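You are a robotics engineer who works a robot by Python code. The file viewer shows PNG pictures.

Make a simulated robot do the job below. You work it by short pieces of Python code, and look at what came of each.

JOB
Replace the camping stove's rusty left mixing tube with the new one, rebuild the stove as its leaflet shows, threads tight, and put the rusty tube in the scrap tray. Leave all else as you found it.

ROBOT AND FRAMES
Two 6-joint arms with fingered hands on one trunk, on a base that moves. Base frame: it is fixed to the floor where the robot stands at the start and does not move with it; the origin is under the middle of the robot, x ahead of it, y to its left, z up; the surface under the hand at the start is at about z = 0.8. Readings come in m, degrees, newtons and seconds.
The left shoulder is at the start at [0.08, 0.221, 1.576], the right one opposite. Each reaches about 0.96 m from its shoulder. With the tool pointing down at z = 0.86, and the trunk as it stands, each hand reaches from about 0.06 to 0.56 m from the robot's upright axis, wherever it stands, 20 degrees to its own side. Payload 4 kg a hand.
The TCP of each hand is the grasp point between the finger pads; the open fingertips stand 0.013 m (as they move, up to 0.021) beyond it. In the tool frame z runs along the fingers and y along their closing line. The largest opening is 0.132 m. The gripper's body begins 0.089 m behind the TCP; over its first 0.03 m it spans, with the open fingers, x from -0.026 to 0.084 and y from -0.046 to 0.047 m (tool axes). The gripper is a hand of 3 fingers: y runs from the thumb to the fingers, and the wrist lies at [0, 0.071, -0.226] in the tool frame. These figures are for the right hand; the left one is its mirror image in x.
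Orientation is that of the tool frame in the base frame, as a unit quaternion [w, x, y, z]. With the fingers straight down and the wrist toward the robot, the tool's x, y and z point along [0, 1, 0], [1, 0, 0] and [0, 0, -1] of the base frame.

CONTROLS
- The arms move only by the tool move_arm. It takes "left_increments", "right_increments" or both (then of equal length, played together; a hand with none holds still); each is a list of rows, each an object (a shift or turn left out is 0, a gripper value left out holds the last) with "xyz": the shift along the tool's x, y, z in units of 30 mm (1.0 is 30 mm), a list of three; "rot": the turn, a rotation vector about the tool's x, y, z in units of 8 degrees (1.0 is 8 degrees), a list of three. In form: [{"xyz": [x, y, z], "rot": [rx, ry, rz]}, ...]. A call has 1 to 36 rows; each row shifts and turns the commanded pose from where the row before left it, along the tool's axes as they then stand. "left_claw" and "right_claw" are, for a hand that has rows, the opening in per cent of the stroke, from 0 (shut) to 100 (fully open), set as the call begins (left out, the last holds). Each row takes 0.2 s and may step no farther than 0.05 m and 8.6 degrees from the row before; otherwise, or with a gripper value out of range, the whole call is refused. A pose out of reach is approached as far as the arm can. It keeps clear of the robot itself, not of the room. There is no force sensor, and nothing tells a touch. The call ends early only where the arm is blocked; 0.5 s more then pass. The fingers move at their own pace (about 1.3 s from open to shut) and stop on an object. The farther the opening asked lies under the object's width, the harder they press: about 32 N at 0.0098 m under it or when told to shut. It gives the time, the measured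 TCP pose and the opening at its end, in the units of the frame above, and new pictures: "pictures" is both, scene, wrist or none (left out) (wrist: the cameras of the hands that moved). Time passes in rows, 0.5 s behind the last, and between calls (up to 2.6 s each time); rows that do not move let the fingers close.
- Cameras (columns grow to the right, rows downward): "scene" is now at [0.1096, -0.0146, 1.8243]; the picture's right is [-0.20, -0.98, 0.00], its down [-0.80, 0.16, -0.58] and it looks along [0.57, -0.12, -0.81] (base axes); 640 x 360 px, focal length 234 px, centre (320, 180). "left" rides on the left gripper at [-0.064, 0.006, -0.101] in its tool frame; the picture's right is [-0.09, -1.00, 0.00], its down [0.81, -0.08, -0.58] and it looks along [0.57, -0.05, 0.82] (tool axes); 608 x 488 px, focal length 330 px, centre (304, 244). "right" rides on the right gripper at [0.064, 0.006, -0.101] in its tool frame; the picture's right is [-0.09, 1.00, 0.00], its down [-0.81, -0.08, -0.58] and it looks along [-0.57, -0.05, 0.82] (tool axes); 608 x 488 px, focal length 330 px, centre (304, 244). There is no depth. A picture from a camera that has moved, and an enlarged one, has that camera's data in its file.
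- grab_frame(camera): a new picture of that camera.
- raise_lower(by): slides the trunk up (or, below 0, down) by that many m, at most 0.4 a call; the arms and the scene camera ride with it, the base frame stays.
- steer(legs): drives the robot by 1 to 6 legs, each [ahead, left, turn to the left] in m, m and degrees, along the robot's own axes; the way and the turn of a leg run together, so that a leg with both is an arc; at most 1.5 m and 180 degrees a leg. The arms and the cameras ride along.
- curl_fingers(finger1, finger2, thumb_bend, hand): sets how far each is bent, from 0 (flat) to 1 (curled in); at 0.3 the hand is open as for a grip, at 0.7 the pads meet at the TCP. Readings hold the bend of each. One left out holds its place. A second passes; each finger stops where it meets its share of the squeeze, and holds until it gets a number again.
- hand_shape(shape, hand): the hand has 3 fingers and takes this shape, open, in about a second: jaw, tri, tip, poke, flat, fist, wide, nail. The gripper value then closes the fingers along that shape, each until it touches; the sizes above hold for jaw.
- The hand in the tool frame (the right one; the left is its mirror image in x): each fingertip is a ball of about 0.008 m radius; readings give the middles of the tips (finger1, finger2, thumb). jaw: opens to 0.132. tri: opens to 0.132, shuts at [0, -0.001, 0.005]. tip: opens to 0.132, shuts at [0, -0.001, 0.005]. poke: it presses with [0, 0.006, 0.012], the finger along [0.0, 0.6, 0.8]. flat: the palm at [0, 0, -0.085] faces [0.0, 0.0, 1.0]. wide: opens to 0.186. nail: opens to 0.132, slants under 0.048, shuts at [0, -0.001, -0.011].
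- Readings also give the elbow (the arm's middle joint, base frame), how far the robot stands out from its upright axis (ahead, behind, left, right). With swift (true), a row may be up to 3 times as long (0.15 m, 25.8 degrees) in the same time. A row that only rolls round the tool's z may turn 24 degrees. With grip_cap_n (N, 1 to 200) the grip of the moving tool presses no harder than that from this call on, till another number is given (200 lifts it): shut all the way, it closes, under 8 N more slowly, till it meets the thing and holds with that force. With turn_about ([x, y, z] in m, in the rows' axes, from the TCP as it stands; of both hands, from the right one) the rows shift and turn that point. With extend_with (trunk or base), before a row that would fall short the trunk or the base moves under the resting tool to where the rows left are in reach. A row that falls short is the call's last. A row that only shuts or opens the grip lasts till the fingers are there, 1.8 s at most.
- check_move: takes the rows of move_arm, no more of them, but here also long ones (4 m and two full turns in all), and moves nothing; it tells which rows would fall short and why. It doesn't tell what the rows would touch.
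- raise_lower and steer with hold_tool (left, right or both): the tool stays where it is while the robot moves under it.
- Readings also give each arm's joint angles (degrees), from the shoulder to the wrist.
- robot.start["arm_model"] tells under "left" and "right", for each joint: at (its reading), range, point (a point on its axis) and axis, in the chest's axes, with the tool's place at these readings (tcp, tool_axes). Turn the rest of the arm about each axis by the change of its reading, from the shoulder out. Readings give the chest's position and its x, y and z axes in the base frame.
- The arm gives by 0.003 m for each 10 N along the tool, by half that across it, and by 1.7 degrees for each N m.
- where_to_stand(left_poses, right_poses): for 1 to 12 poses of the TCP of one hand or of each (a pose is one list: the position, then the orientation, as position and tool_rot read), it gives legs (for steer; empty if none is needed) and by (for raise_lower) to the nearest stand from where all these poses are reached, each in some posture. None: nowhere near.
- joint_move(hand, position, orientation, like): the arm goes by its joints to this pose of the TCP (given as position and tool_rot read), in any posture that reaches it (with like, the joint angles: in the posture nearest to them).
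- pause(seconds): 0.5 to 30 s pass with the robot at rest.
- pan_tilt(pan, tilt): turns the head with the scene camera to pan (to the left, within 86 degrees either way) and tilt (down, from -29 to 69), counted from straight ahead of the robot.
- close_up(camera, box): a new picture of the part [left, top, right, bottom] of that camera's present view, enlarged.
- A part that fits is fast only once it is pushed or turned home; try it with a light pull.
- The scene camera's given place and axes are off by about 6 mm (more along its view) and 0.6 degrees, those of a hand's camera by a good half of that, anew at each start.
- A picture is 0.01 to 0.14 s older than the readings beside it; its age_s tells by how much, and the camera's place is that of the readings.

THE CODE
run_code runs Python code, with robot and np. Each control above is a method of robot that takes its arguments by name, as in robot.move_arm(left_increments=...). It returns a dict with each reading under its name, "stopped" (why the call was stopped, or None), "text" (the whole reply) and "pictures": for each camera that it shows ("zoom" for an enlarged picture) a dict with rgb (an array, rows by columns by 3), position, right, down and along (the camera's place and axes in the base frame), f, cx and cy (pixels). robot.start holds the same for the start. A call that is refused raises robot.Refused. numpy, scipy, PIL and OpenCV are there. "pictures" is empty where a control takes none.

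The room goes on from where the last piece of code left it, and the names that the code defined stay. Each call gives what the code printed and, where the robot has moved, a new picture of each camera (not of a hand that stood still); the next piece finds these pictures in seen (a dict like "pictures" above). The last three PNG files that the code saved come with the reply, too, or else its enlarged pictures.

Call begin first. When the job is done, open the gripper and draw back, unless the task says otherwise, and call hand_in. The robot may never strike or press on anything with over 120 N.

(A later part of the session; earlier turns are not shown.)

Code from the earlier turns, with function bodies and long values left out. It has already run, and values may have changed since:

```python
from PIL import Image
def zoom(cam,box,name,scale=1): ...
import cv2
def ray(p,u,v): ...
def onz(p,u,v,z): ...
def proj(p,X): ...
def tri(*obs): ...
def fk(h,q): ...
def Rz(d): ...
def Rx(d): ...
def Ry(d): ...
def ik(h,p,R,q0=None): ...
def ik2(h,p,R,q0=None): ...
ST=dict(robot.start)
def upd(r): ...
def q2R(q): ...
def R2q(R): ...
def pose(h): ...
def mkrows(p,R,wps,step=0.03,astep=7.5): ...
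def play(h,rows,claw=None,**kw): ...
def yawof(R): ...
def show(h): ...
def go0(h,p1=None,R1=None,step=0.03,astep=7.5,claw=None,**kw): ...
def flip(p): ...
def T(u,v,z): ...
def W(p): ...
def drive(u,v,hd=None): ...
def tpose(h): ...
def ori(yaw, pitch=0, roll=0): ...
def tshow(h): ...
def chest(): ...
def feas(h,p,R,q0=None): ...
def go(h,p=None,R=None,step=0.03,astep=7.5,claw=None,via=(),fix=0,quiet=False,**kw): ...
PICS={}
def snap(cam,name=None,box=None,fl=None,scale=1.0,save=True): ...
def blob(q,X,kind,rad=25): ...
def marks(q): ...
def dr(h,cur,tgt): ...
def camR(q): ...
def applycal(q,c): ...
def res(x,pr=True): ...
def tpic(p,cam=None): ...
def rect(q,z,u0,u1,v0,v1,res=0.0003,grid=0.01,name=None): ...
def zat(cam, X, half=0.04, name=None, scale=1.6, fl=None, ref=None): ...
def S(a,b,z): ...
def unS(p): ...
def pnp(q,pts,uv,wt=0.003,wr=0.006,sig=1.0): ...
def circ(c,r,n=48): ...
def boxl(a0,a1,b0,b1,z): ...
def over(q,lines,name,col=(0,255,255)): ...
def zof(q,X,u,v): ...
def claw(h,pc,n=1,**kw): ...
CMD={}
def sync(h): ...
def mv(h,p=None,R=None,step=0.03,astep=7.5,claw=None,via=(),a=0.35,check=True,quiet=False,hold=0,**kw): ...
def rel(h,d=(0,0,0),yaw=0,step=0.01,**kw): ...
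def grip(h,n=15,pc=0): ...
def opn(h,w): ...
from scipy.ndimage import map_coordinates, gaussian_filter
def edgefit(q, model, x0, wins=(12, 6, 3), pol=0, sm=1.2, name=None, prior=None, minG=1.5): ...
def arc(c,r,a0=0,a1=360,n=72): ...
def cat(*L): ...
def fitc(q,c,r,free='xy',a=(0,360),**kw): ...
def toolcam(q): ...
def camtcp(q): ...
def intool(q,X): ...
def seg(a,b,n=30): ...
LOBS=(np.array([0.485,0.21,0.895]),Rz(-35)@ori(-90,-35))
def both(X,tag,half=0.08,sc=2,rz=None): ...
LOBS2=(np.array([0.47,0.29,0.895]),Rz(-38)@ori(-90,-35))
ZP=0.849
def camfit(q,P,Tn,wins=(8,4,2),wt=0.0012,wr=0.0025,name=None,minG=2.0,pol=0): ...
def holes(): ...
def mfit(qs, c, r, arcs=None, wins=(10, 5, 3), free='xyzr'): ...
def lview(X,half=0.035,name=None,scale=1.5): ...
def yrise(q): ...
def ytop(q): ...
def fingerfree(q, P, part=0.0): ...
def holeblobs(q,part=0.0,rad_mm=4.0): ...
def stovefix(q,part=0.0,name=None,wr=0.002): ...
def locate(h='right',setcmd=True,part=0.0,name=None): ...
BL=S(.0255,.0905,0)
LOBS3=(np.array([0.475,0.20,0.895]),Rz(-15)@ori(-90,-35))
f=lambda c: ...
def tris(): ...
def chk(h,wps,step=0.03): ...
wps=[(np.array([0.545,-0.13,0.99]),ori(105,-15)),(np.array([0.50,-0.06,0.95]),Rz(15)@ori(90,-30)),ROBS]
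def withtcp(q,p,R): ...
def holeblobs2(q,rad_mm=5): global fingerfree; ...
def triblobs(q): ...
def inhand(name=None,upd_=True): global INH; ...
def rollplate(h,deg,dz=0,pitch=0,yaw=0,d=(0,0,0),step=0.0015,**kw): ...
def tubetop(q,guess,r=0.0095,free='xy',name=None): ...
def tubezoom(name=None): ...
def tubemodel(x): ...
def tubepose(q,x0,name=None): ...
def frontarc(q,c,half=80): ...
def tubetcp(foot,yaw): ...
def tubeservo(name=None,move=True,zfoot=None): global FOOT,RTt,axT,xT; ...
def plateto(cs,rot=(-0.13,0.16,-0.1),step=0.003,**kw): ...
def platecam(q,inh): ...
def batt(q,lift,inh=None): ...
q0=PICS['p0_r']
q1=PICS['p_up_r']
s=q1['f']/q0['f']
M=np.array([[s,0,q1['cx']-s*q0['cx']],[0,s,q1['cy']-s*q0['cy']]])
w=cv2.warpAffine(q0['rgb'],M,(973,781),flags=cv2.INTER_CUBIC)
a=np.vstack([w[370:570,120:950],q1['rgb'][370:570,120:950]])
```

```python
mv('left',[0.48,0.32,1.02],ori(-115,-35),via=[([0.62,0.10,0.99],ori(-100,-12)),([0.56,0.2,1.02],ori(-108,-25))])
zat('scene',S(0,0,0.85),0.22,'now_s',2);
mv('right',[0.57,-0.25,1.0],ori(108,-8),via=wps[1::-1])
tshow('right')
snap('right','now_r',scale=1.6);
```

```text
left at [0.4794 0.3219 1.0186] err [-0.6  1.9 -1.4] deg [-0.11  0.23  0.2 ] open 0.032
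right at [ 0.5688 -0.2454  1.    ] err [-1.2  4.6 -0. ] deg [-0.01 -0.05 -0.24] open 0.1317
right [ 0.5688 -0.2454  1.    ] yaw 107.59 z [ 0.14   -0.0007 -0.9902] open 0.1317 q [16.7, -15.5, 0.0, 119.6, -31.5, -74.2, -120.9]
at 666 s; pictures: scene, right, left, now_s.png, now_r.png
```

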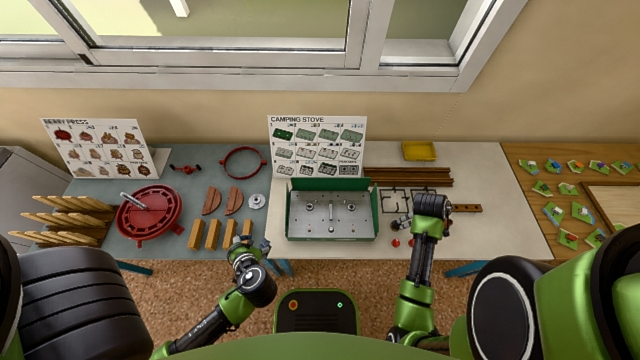

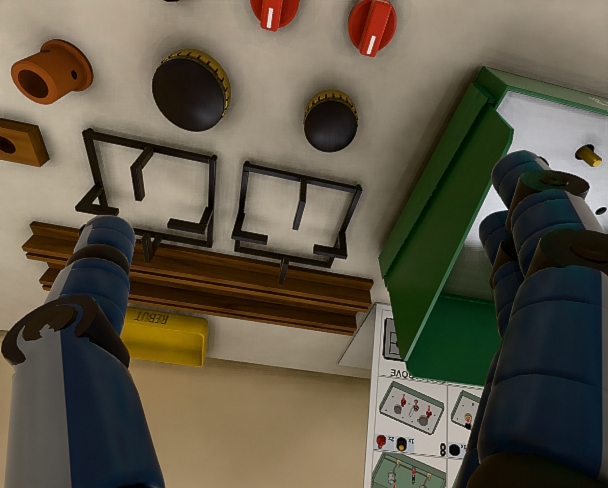

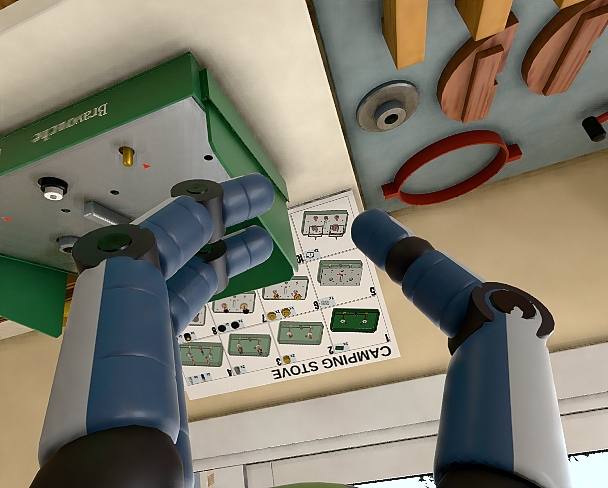

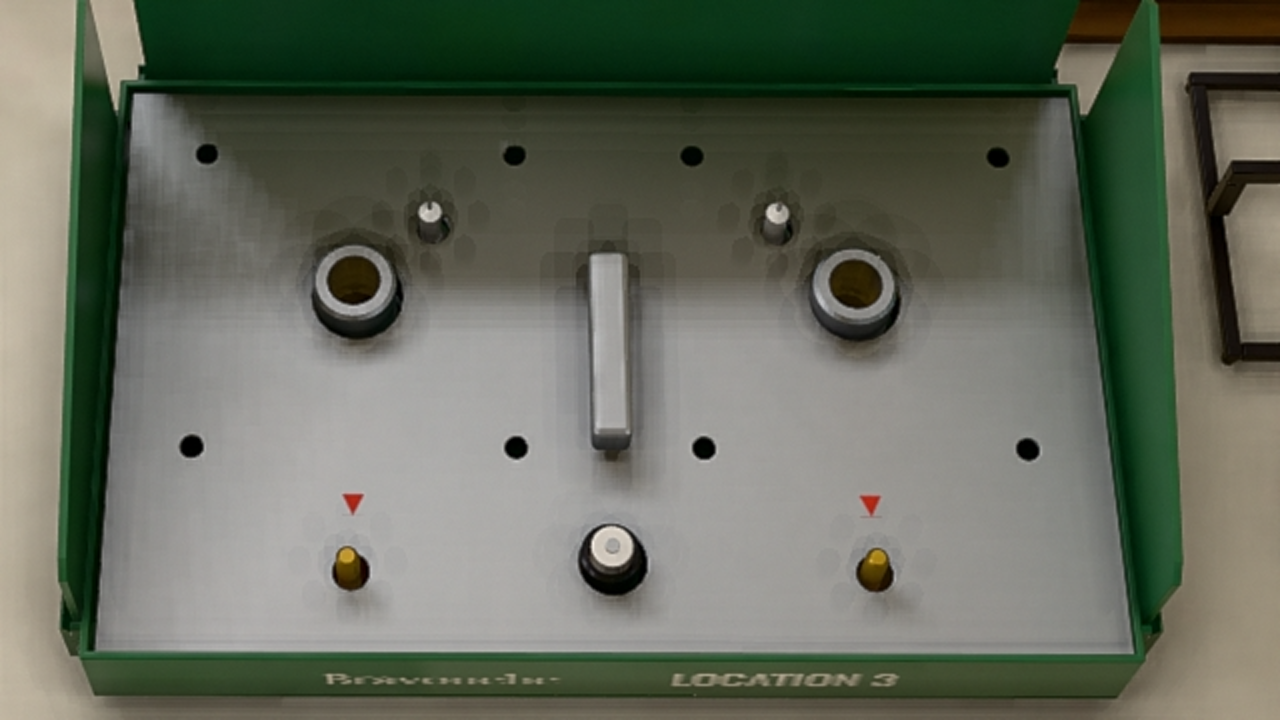

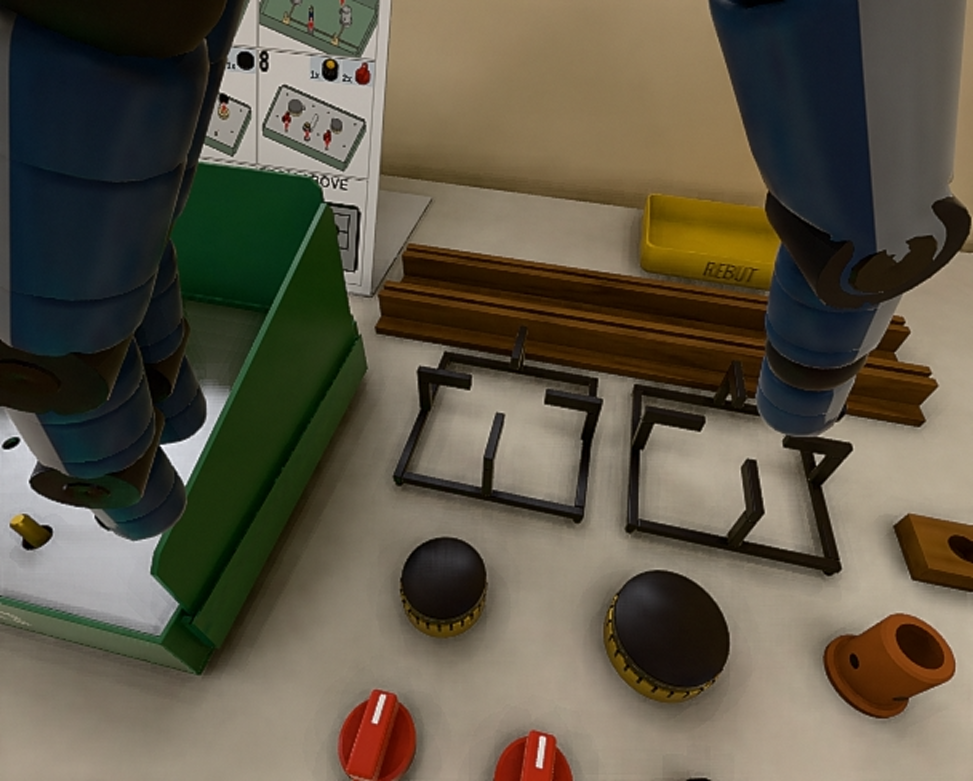

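```python
def mont(names,fn,w=700,cols=2):
    ims=[]
    for n in names:
        a=PICS[n]['rgb'] if isinstance(n,str) else n
        a=cv2.resize(a,(w,int(w*0.8026)),interpolation=cv2.INTER_AREA).copy()
        if isinstance(n,str): cv2.putText(a,n,(8,24),cv2.FONT_HERSHEY_SIMPLEX,0.8,(255,255,0),2)
        ims.append(a)
    while len(ims)%cols: ims.append(np.zeros_like(ims[0]))
    Image.fromarray(np.vstack([np.hstack(ims[i:i+cols]) for i in range(0,len(ims),cols)])).save(fn+'.png')
mont(['hL_open','hL_grip','hL_down','hL_rel'],'m1')
mont(['hL_grip_l','hL_14_l','hL_34_l','hL_34'],'m2')
for n in ['hL_open','hL_grip','hL_down','hL_rel','hR_open','hR_grip','hR_down','hR_rel']:
    p,R=camtcp(PICS[n]); print(n,p,round(yawof(R),2),R[:,2],PICS[n]['rgb'].shape,PICS[n]['f'])
```

```text
hL_open [0.6699 0.1547 0.868 ] 95.0 [ 0.0021  0.0025 -1.    ] (976, 1216, 3) 660.6
hL_grip [0.6701 0.1545 0.8677] 95.02 [ 0.0037  0.0024 -1.    ] (976, 1216, 3) 660.6
hL_down [ 0.6057 -0.3369  0.8155] 100.0 [ 0.0047  0.0005 -1.    ] (732, 912, 3) 495.45000000000005
hL_rel [ 0.6057 -0.3371  0.8157] 100.01 [ 0.0041  0.0003 -1.    ] (732, 912, 3) 495.45000000000005
hR_open [ 0.6699 -0.0259  0.8668] 109.8 [ 0.0005 -0.0012 -1.    ] (976, 1216, 3) 660.6
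hR_grip [ 0.6698 -0.0262  0.8664] 109.79 [ 0.0011 -0.0012 -1.    ] (976, 1216, 3) 660.6
hR_down [ 0.6052 -0.2205  0.8151] 100.18 [ 0.0006  0.0043 -1.    ] (732, 912, 3) 495.45000000000005
hR_rel [ 0.605  -0.2205  0.8151] 100.16 [ 0.0009  0.0042 -1.    ] (732, 912, 3) 495.45000000000005
at 666 s; pictures: m1.png, m2.png
```

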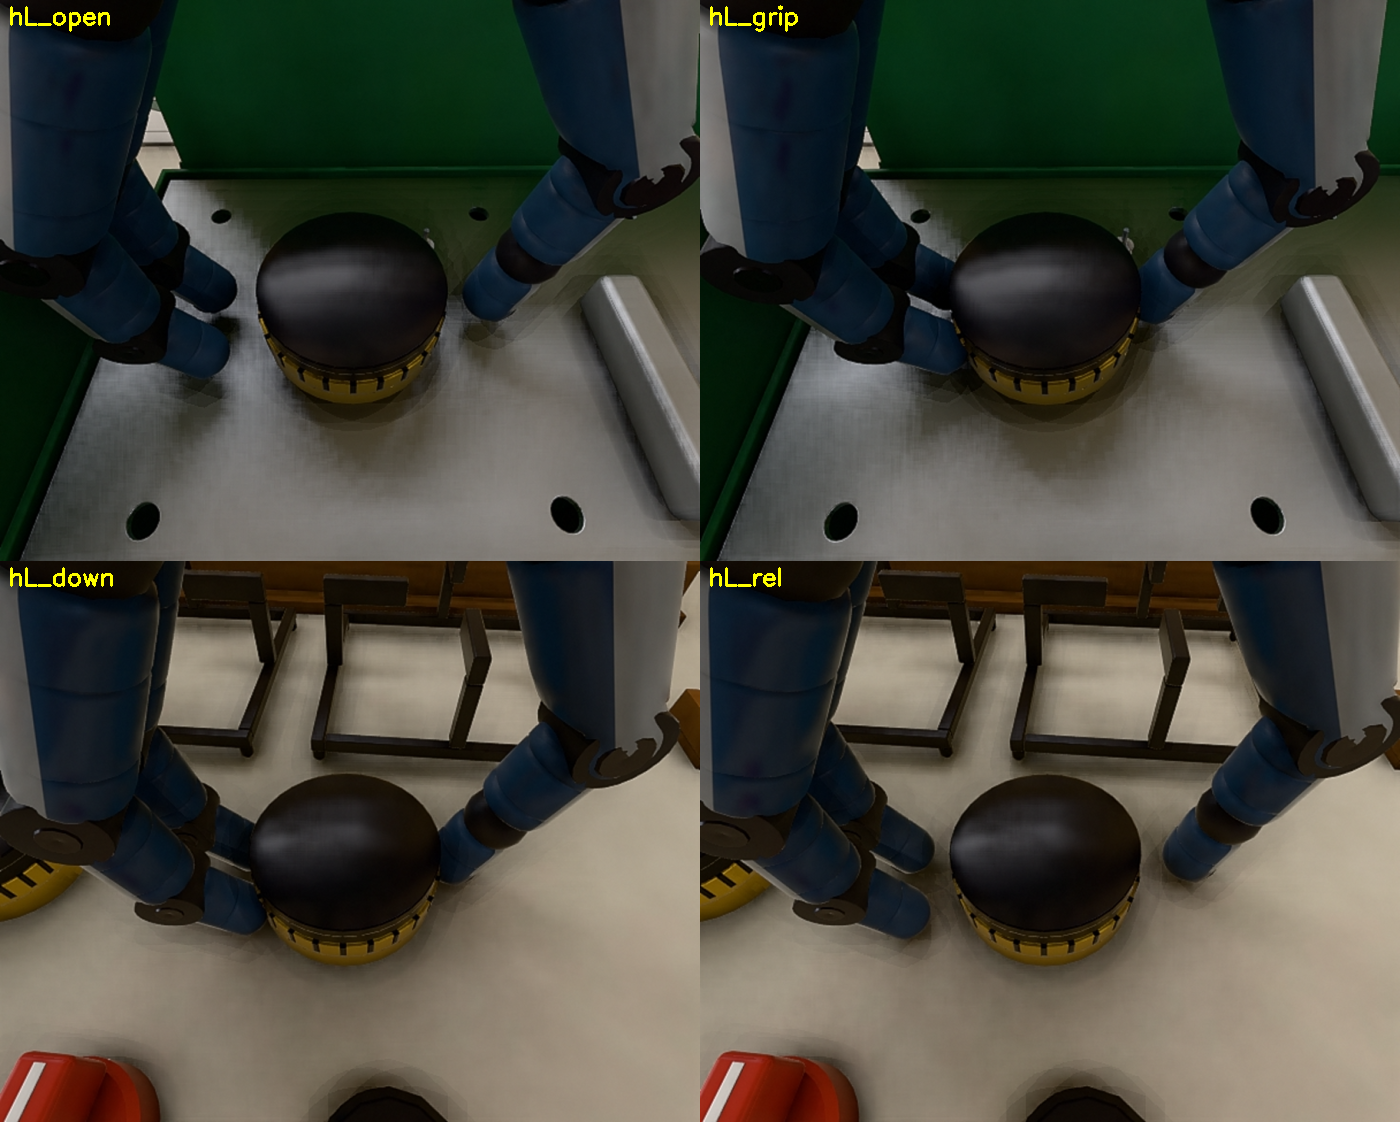

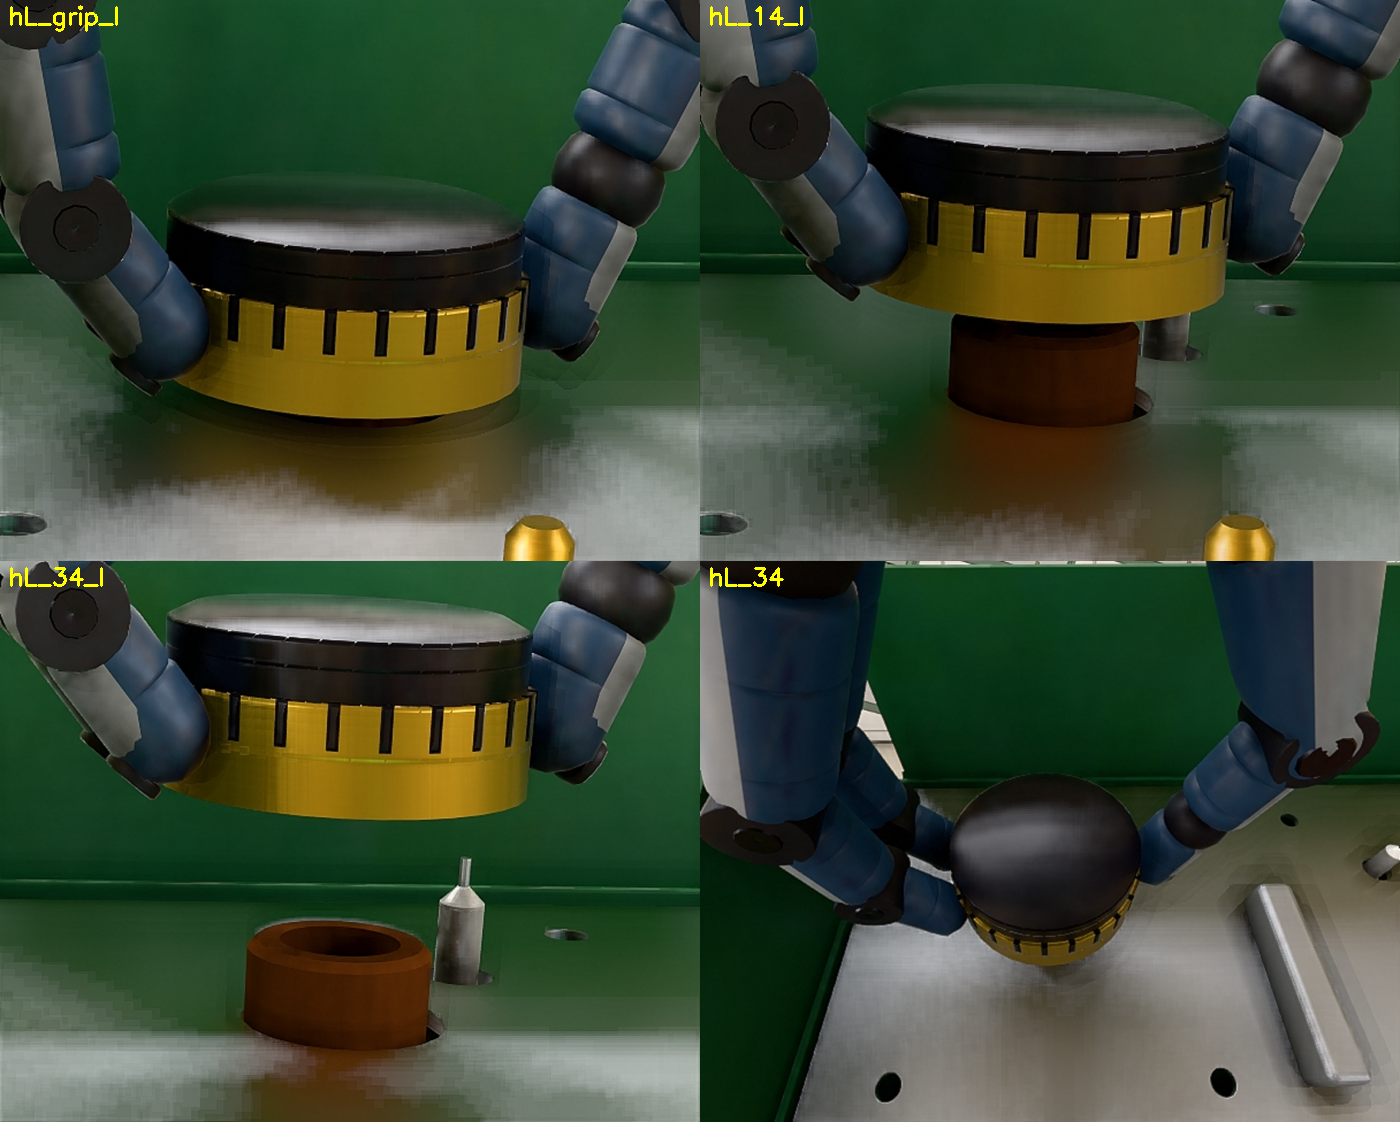

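```python
opn('left',0.132)
print(camtcp(PICS['hL_grip_l']))
mv('left',*LOBS3,via=[([0.47,0.25,0.96],ori(-108,-35))])
LREF=tpic(robot.grab_frame(camera='left')['pictures']['left'],'left')
opn('right',0.075)
P=np.array([0.6057,-0.337,0.8155])
mv('right',P+[0,0,0.045],ori(100),via=[(P+[0,0,0.12],ori(100))])
q=snap('right','hL_hov',scale=2)
def capfit(q,r,z,c0,name=None):
    x,e=fitc(q,np.r_[c0[:2],z],r,'xy',a=(-110,110),wins=(16,8,3),name=name); return x,e
for n,z in [('hL_open',0.8755),('hL_grip',0.8755),('hL_down',0.823),('hL_rel',0.823),('hL_hov',0.823)]:
    qq=PICS[n]; c0=camtcp(qq)[0]
    x,e=capfit(qq,0.028,z,c0,name='f_'+n if n in('hL_hov','hL_rel') else None); print(n,x,e,np.round(intool(qq,x[:3])*1000,1))
lview(BL+[0,0,0.865],0.045,'now_l');
```

```text
left open 0.1315
(array([0.475 , 0.2015, 0.8938]), array([[ 0.7849, -0.2578,  0.5634],
       [-0.2128, -0.9662, -0.1455],
       [ 0.5818, -0.0056, -0.8132]]))
left at [0.4765 0.1994 0.895 ] err [ 1.5 -0.6 -0. ] deg [-0.15 -0.17  0.2 ] open 0.132
right open 0.0747
right at [ 0.6064 -0.3357  0.8605] err [ 0.7  1.3 -0. ] deg [-0.11  0.    0.08] open 0.0748
hL_open [0.673  0.1552 0.8755 0.028 ] (0.69, 0.6) [-3.1  0.3 -7.4]
hL_grip [0.6727 0.1565 0.8755 0.028 ] (0.83, 0.69) [-2.9  1.8 -7.7]
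hL_down [ 0.6082 -0.3346  0.823   0.028 ] (0.47, 0.72) [-2.9  1.8 -7.5]
hL_rel [ 0.608  -0.3346  0.823   0.028 ] (0.65, 0.69) [-2.8  2.  -7.3]
hL_hov [ 0.6086 -0.3346  0.823   0.028 ] (0.37, 0.75) [-1.3  0.8 38.8]
at 674 s; pictures: scene, right, left, f_hL_rel.png, f_hL_hov.png, now_l.png
```

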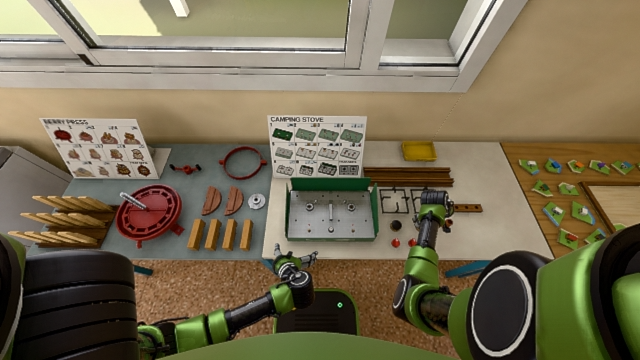

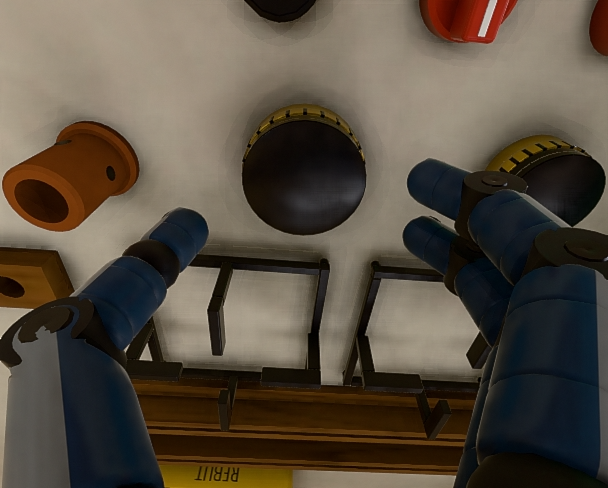

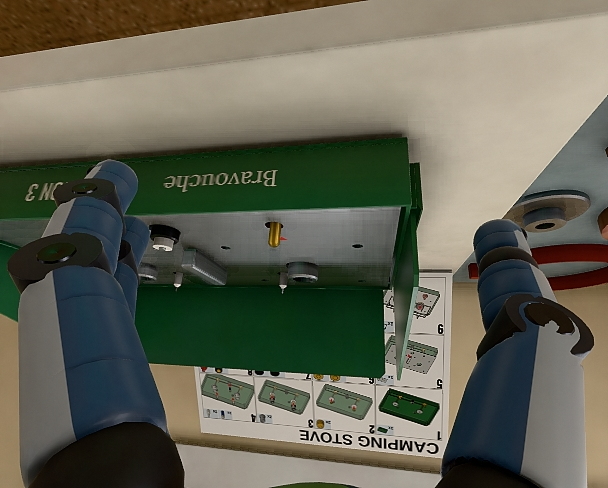

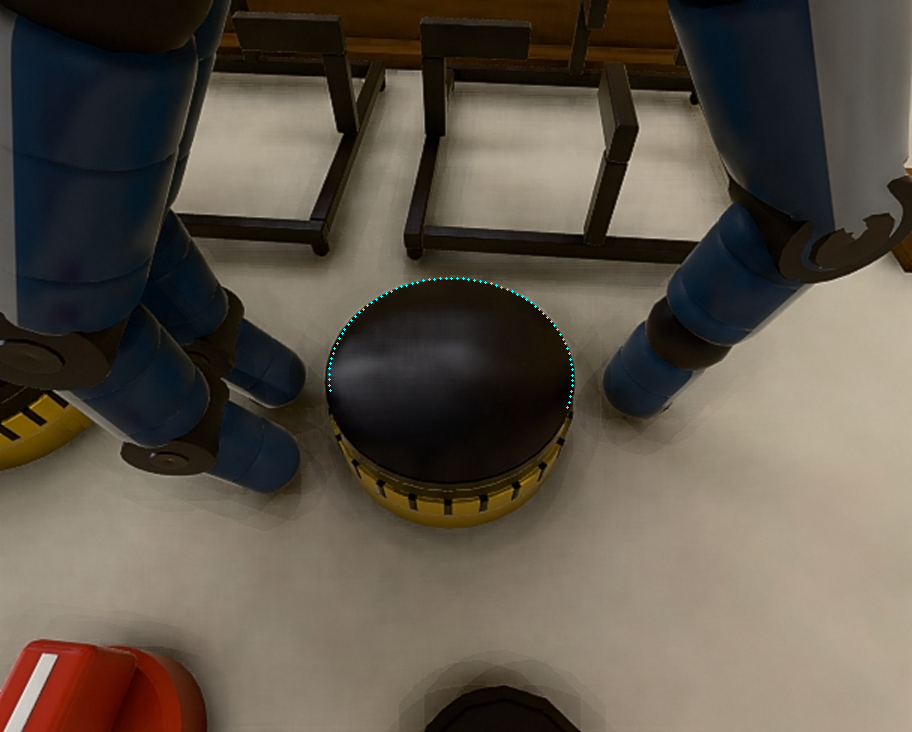

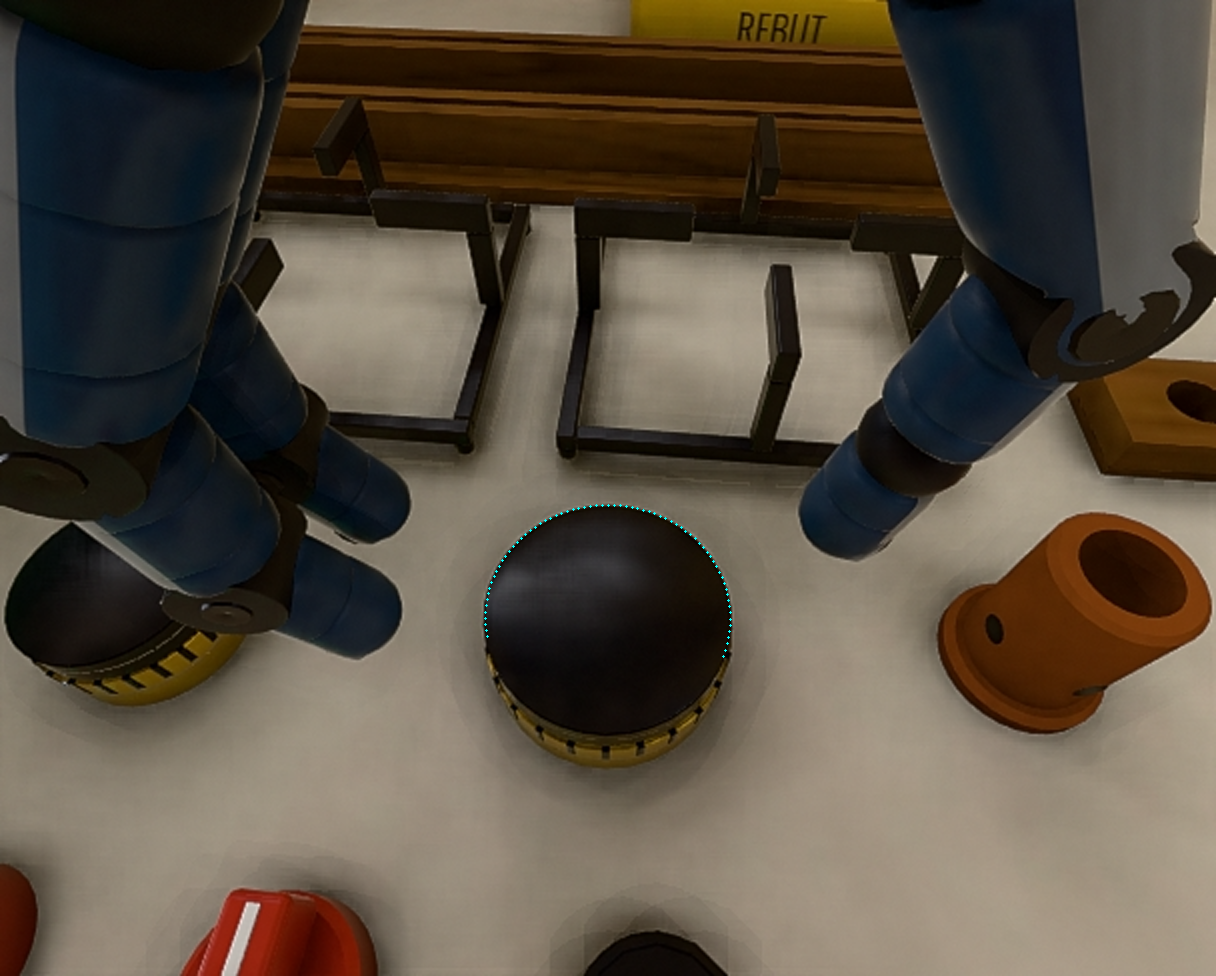

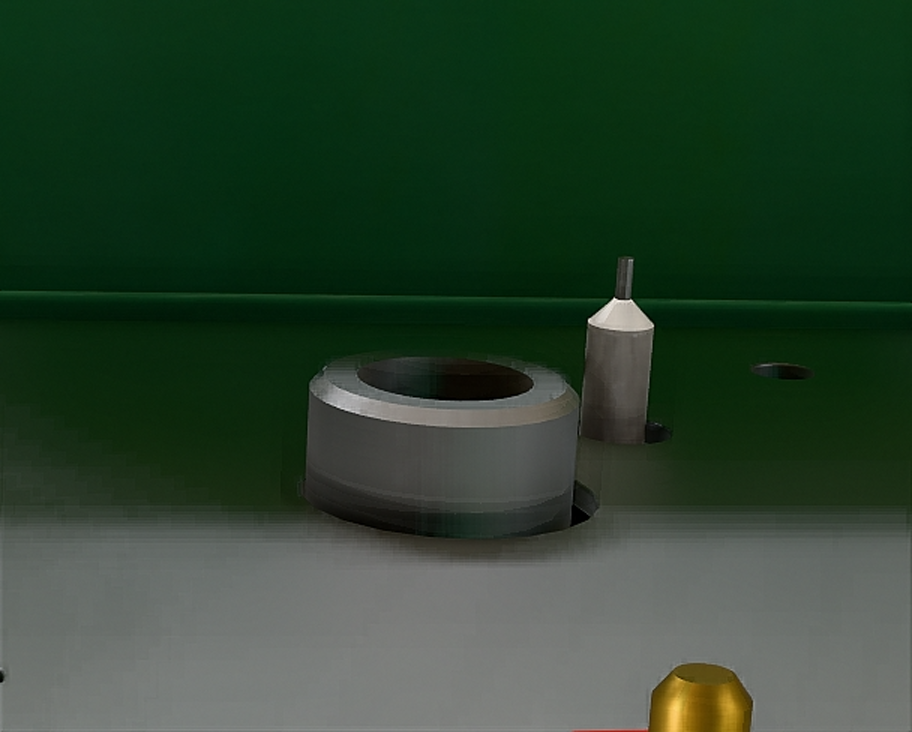

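```python
mv('right',P+[0,0,0.012],ori(100),step=0.012)
mv('right',P,ori(100),step=0.006,a=0)
q=snap('right','hL_re',scale=2,save=False)
x,e=capfit(q,0.028,0.823,camtcp(q)[0],name='f'); print(x,e,np.round(intool(q,x[:3])*1000,1),camtcp(q)[0])
```

```text
right at [ 0.605  -0.3356  0.8278] err [-0.7  1.4  0.3] deg [-0.11  0.    0.08] open 0.0748
right at [ 0.6068 -0.3368  0.8148] err [ 1.1  0.2 -0.7] deg [-0.11  0.    0.08] open 0.0748
[ 0.6101 -0.334   0.823   0.028 ] (0.99, 0.65) [-3.2  0.6 -7.6] [ 0.607  -0.3351  0.8154]
at 676 s; pictures: scene, right, f.png
```

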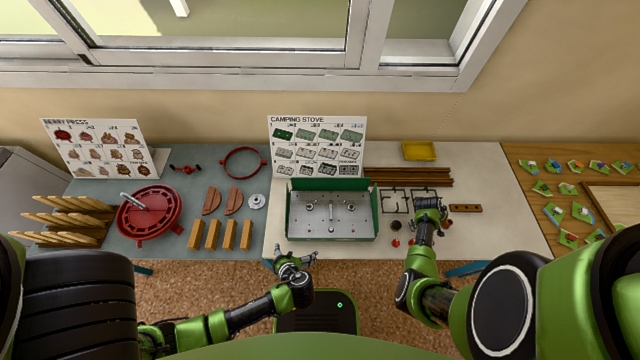

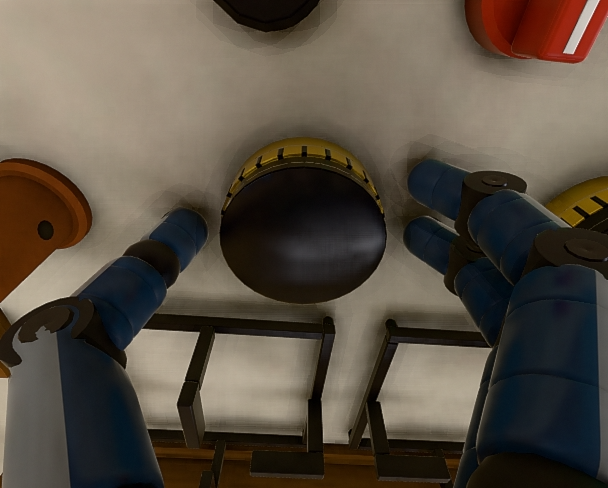

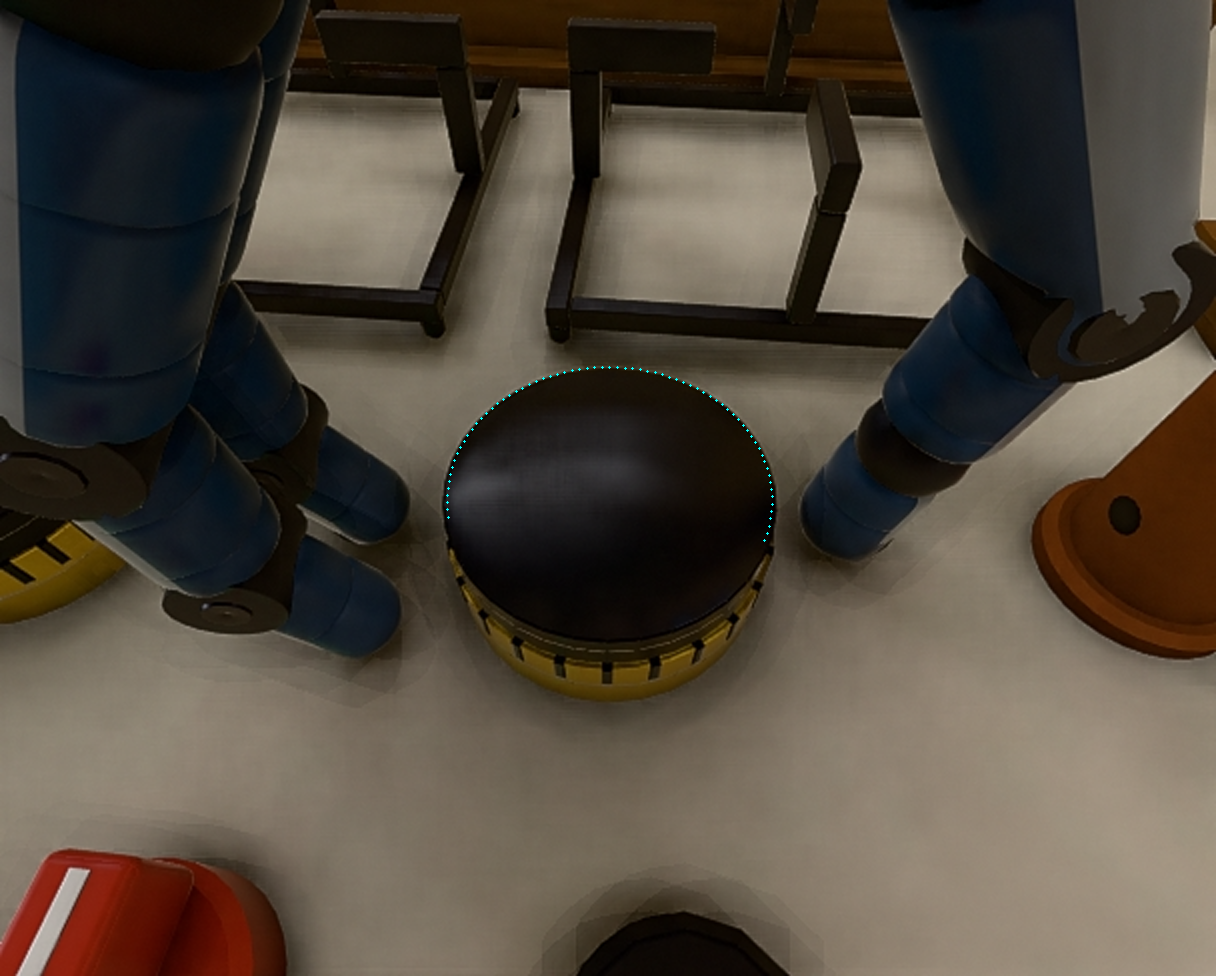

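```python
grip('right',15)
rel('right',[0,0,0.02],step=0.005)
q=snap('right','hL_up',scale=2,save=False)
p,R=camtcp(q)
x,e=capfit(q,0.028,p[2]+0.0076,p); print(x,e,np.round(intool(q,x[:3])*1000,1))
W=[([0.60,-0.335,0.93],ori(100)),([0.60,-0.26,0.99],ori(102)),([0.61,-0.05,0.99],ori(103)),([0.63,0.06,0.96],ori(100)),(BL+[0,0,0.92],ori(95))]
for w in W: print(feas('right',*w))
mont(['hL_up','hL_34'],'m1')
```

```text
right grip open 0.0501 [0.56, 0.56, 0.53] [[0.0115, 0.0312, 0.0047], [-0.0114, 0.0309, 0.0043], [-0.0005, -0.0356, 0.0047]]
right at [ 0.6054 -0.3362  0.8359] err [-0.3  0.8  0.4] deg [-0.11  0.    0.08] open 0.0501
[ 0.6092 -0.3362  0.8425  0.028 ] (1.34, 0.53) [-3.4 -0.4 -7.6]
(array([  26.,   -1.,   94.,  -33.,  -71., -121.]), 0.0)
(array([  15.,   -4.,  108.,  -35.,  -84., -120.]), 0.0)
(array([ -19.,   -2.,  106.,  -41., -104.,  -95.]), 0.0)
(array([ -32.,    8.,   89.,  -39., -109.,  -78.]), 0.0)
(array([ -38.,   25.,   58.,  -34., -105.,  -60.]), 0.0)
at 679 s; pictures: scene, right, m1.png
```

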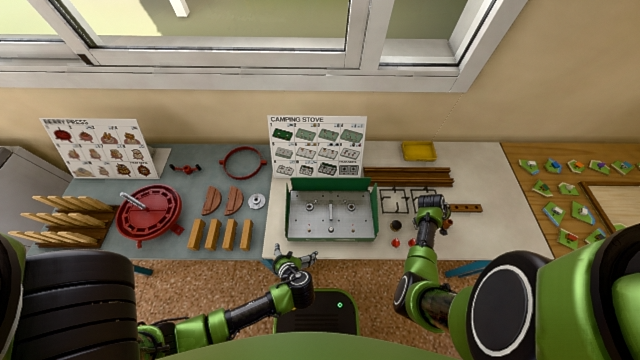

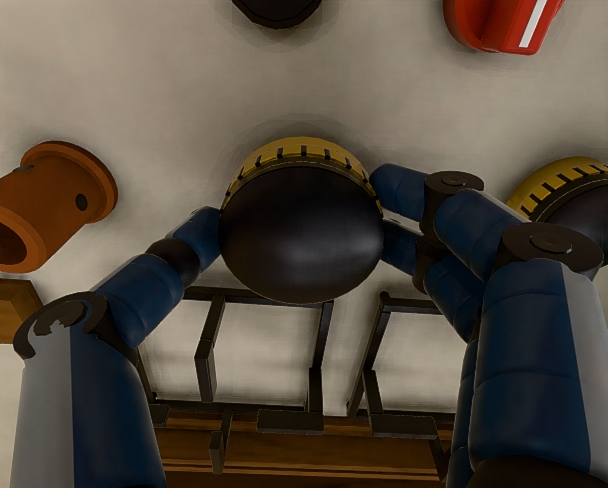

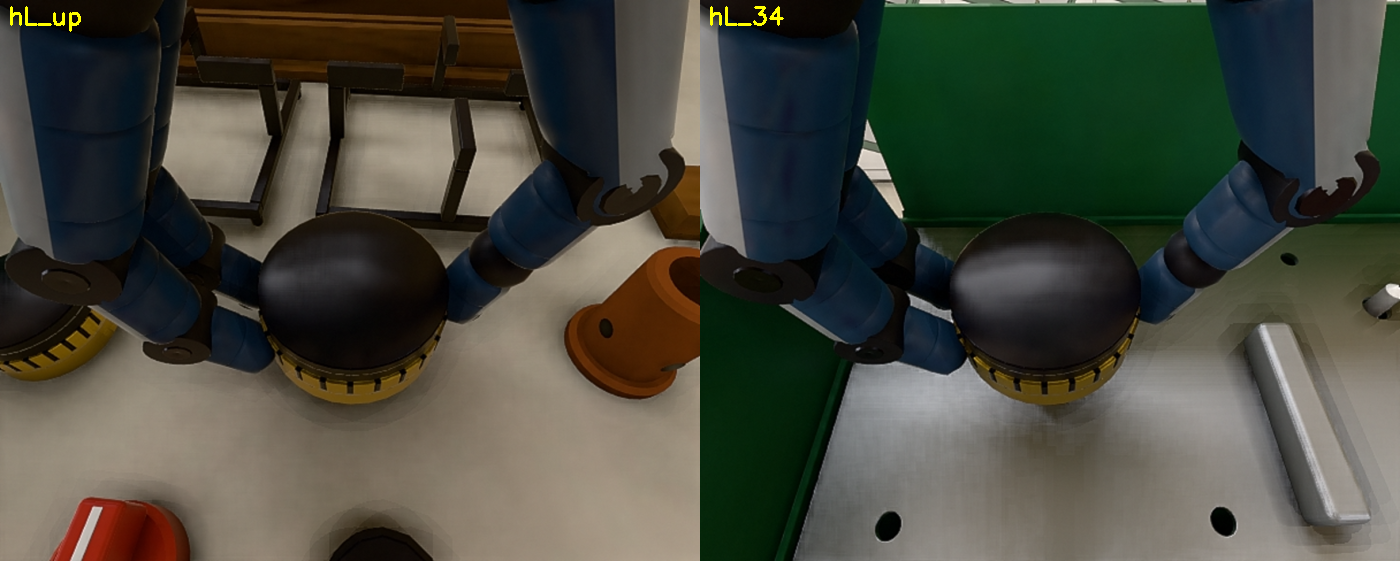

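```python
mv('right',*W[-1],via=W[:-1],step=0.025)
T=np.array([0.6696,0.1554,0.868])
mv('right',T+[0,0,0.022],ori(95),step=0.01)
o=locate('right',False,0.03,name='f')
p,R=camtcp(o); print(p,yawof(R),R[:,2])
x,e=capfit(o,0.028,p[2]+0.0076,p); print(x,e,np.round(intool(o,x[:3])*1000,1))
o0,e=stovefix(dict(PICS['hL_open'],tips=ST['right_fingertips']),0.03); print('ref',camtcp(o0)[0],e,capfit(o0,0.028,0.8755,BL))
lview(BL+[0,0,0.87],0.045,'now_l');
```

```text
right at [0.6686 0.1565 0.9187] err [-1.3  1.5 -1.3] deg [ 0.12  0.22 -0.14] open 0.0501
right at [0.672  0.1551 0.8893] err [ 2.4 -0.3 -0.7] deg [-0.11  0.01 -0.14] open 0.0501
no holes seen
true-cmd mm [ 0.7 -1.6 -0. ] deg [ 0.01 -0.   -0.11] true-pic [0. 0. 0.] 0
[0.6712 0.1537 0.8897] 94.8411845654546 [ 0.     -0.0005 -1.    ]
[0.6737 0.1537 0.8973 0.028 ] (0.68, 0.65) [-2.6 -0.2 -7.6]
ref [0.6698 0.1526 0.8649] (1, (0.26, 0.35)) (array([0.6694, 0.1531, 0.8755, 0.028 ]), (0.73, 0.74))
at 687 s; pictures: scene, right, now_l.png
```

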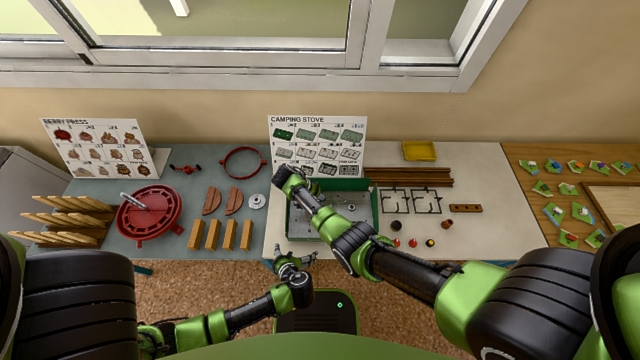

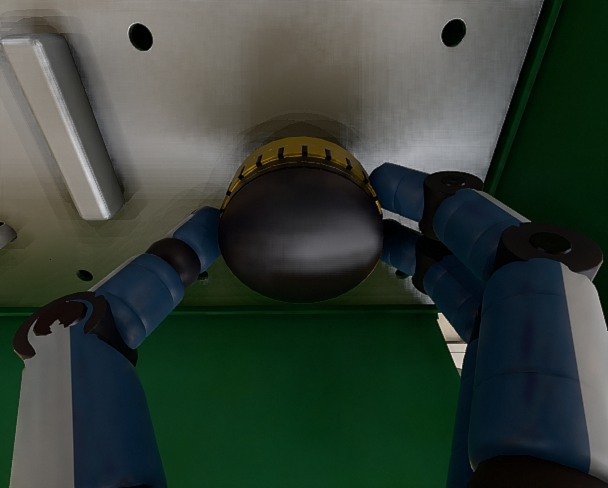

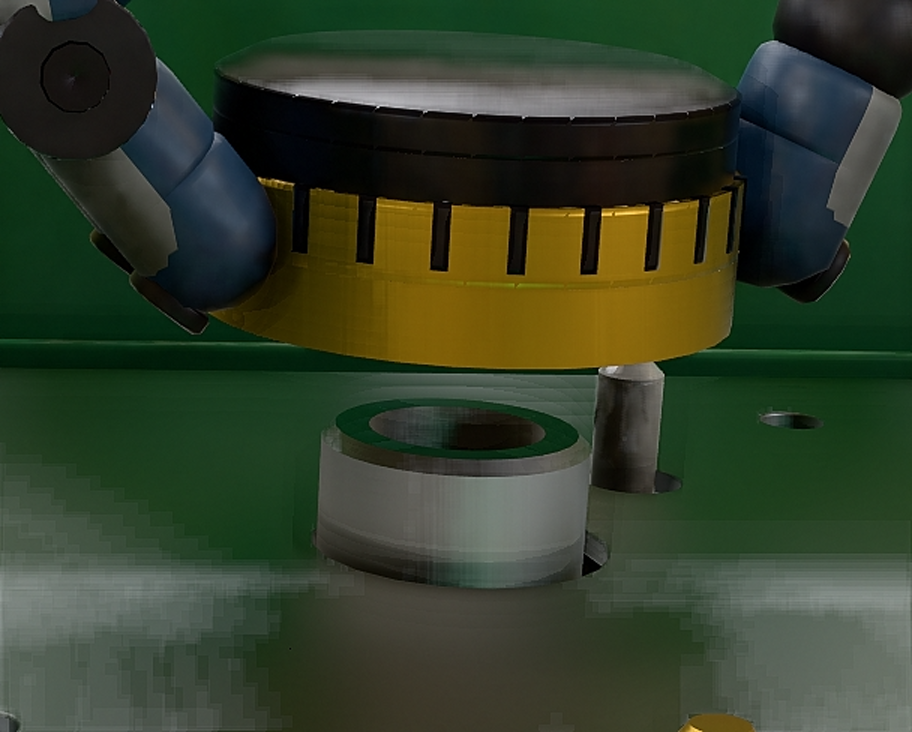

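```python
def holepix(q,ab):
    X=S(*ab,ZP); x,e=fitc(q,X,0.0041,'xy',wins=(14,7,3)); return np.round((x[:2]-X[:2])*1000,2),e
q=snap('right','now_r',scale=2,save=False)
for n in ['now_r','hL_open','hL_grip','hL_34','hL_14']:
    qq=PICS[n]; print(n,camtcp(qq)[0],[holepix(qq,ab) for ab in [(-0.032,0.033),(-0.032,0.147),(0.082,0.033)]])
```

```text
now_r [0.6712 0.1537 0.8897] [(array([ 1.79, -1.61]), (0.78, 0.9)), (array([ 2.06, -1.97]), (0.74, 0.88)), (array([ 1.27, -1.82]), (0.57, 0.53))]
hL_open [0.6699 0.1547 0.868 ] [(array([0.35, 0.57]), (0.92, 0.9)), (array([0.15, 0.07]), (0.91, 0.76)), (array([-0.29,  0.77]), (0.54, 0.97))]
hL_grip [0.6701 0.1545 0.8677] [(array([0.28, 0.58]), (0.98, 0.83)), (array([0.1 , 0.23]), (0.86, 0.85)), (array([-0.34,  0.88]), (0.54, 0.85))]
hL_34 [0.6702 0.155  0.9026] [(array([ 0.87, -0.41]), (0.91, 0.94)), (array([0.9 , 0.23]), (0.83, 0.9)), (array([1.69, 2.05]), (1.27, 0.58))]
hL_14 [0.6703 0.1537 0.8829] [(array([ 0.38, -1.28]), (0.91, 0.83)), (array([ 0.32, -0.98]), (0.89, 0.82)), (array([ 0.57, -1.2 ]), (0.49, 0.65))]
at 687 s; pictures: none, as the robot has not moved
```

```python
def headoff(ql,B,zb,rh,name=None):
    # lateral offset between head bottom ring and tube top bore, from the left camera
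    c=np.r_[B[:2],0.862]
    xt,et=fitc(ql,c,0.0102,'xyz',wins=(20,10,4,3))
    return xt,et
ql=PICS['now_l']
im=ql['rgb']
for nm,pts in {'tube':[(320,450),(590,460)],'head':[(214,85),(739,100)]}.items():
    d=[ray(ql,*p)[1] for p in pts]; az=[np.degrees(np.arctan2(x[1],x[0])) for x in d]
    print(nm,az,np.mean(az),(az[0]-az[1])/2, 'dist',np.linalg.norm((BL-ql['position'])[:2]))
mv('right',CMD['right'][0]+[0,0.0007,-0.009],step=0.003,a=0)
q=snap('right','now_r',scale=2,save=False)
print(camtcp(q)[0],[holepix(q,ab) for ab in [(-0.032,0.033),(-0.032,0.147),(0.082,0.033)]])
lview(BL+[0,0,0.87],0.045,'now_l');
```

```text
tube [np.float64(-9.94093074961613), np.float64(-15.332287281676988)] -12.63660901564656 2.695678266030429 dist 0.3174910002309132
head [np.float64(-7.557813638697357), np.float64(-17.580111668288648)] -12.568962653493003 5.011149014795645 dist 0.3174910002309132
right at [0.67   0.155  0.8818] err [-0.4 -1.   1. ] deg [-0.07  0.   -0.09] open 0.0501
[0.6713 0.1552 0.8818] [(array([ 1.98, -1.23]), (0.93, 0.81)), (array([ 2.  , -0.75]), (0.84, 0.81)), (array([ 2.23, -1.24]), (0.56, 0.67))]
at 688 s; pictures: scene, right, now_l.png
```

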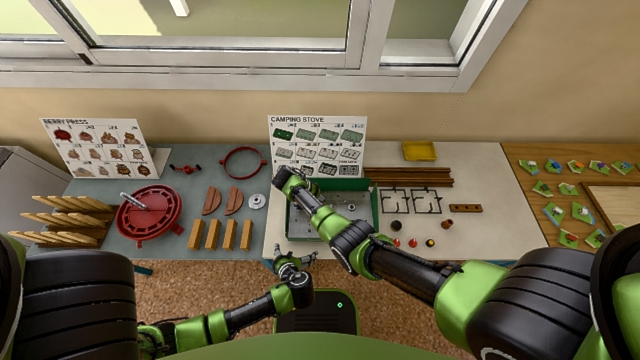

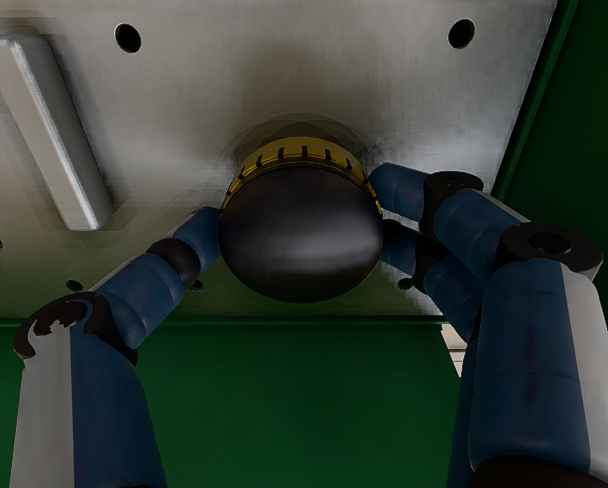

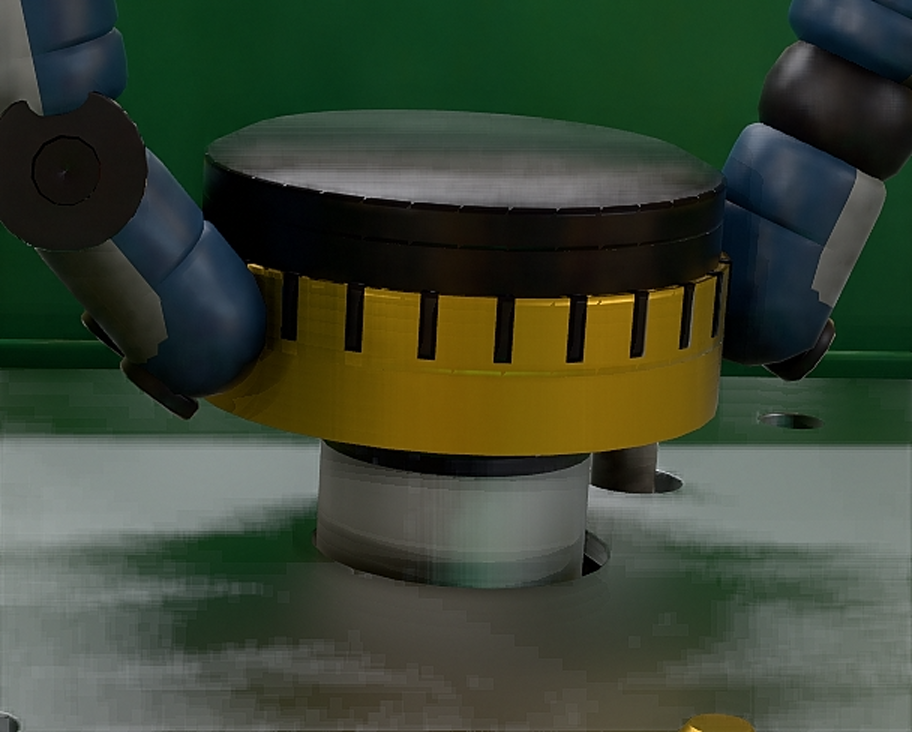

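```python
def sil(ql,y,x0,x1,w=14):
    g=gaussian_filter(ql['rgb'].astype(float),(2,1,0)); out=[]
    for x in (x0,x1):
        r=g[y,x-w:x+w+1]; d=np.linalg.norm(r[2:]-r[:-2],axis=1); out.append(x-w+1+int(d.argmax()))
    az=[np.degrees(np.arctan2(*ray(ql,x,y)[1][[1,0]])) for x in out]; return out,round(np.mean(az),3)
print(sil(PICS['now_l'],175,204,723,8),sil(PICS['now_l'],490,319,586,8))
rel('right',[0.0004,-0.0008,-0.003],step=0.001)
lview(BL+[0,0,0.87],0.045,'now_l');
q=snap('right','now_r',scale=2,save=False)
print(camtcp(q)[0],[holepix(q,ab) for ab in [(-0.032,0.033),(-0.032,0.147),(0.082,0.033)]])
print(sil(PICS['now_l'],200,208,726,12),sil(PICS['now_l'],510,319,586,8))
```

```text
([202, 723], np.float64(-12.404)) ([318, 588], np.float64(-12.643))
right at [0.6724 0.1535 0.8782] err [ 1.6 -1.7  0.4] deg [-0.07  0.   -0.09] open 0.0501
[0.6721 0.1555 0.8794] [(array([ 1.63, -0.64]), (1.0, 0.62)), (array([1.58, 0.48]), (0.97, 0.72)), (array([ 2.74, -0.44]), (0.6, 0.68))]
([208, 723], np.float64(-12.494)) ([318, 587], np.float64(-12.66))
at 690 s; pictures: scene, right, now_l.png
```

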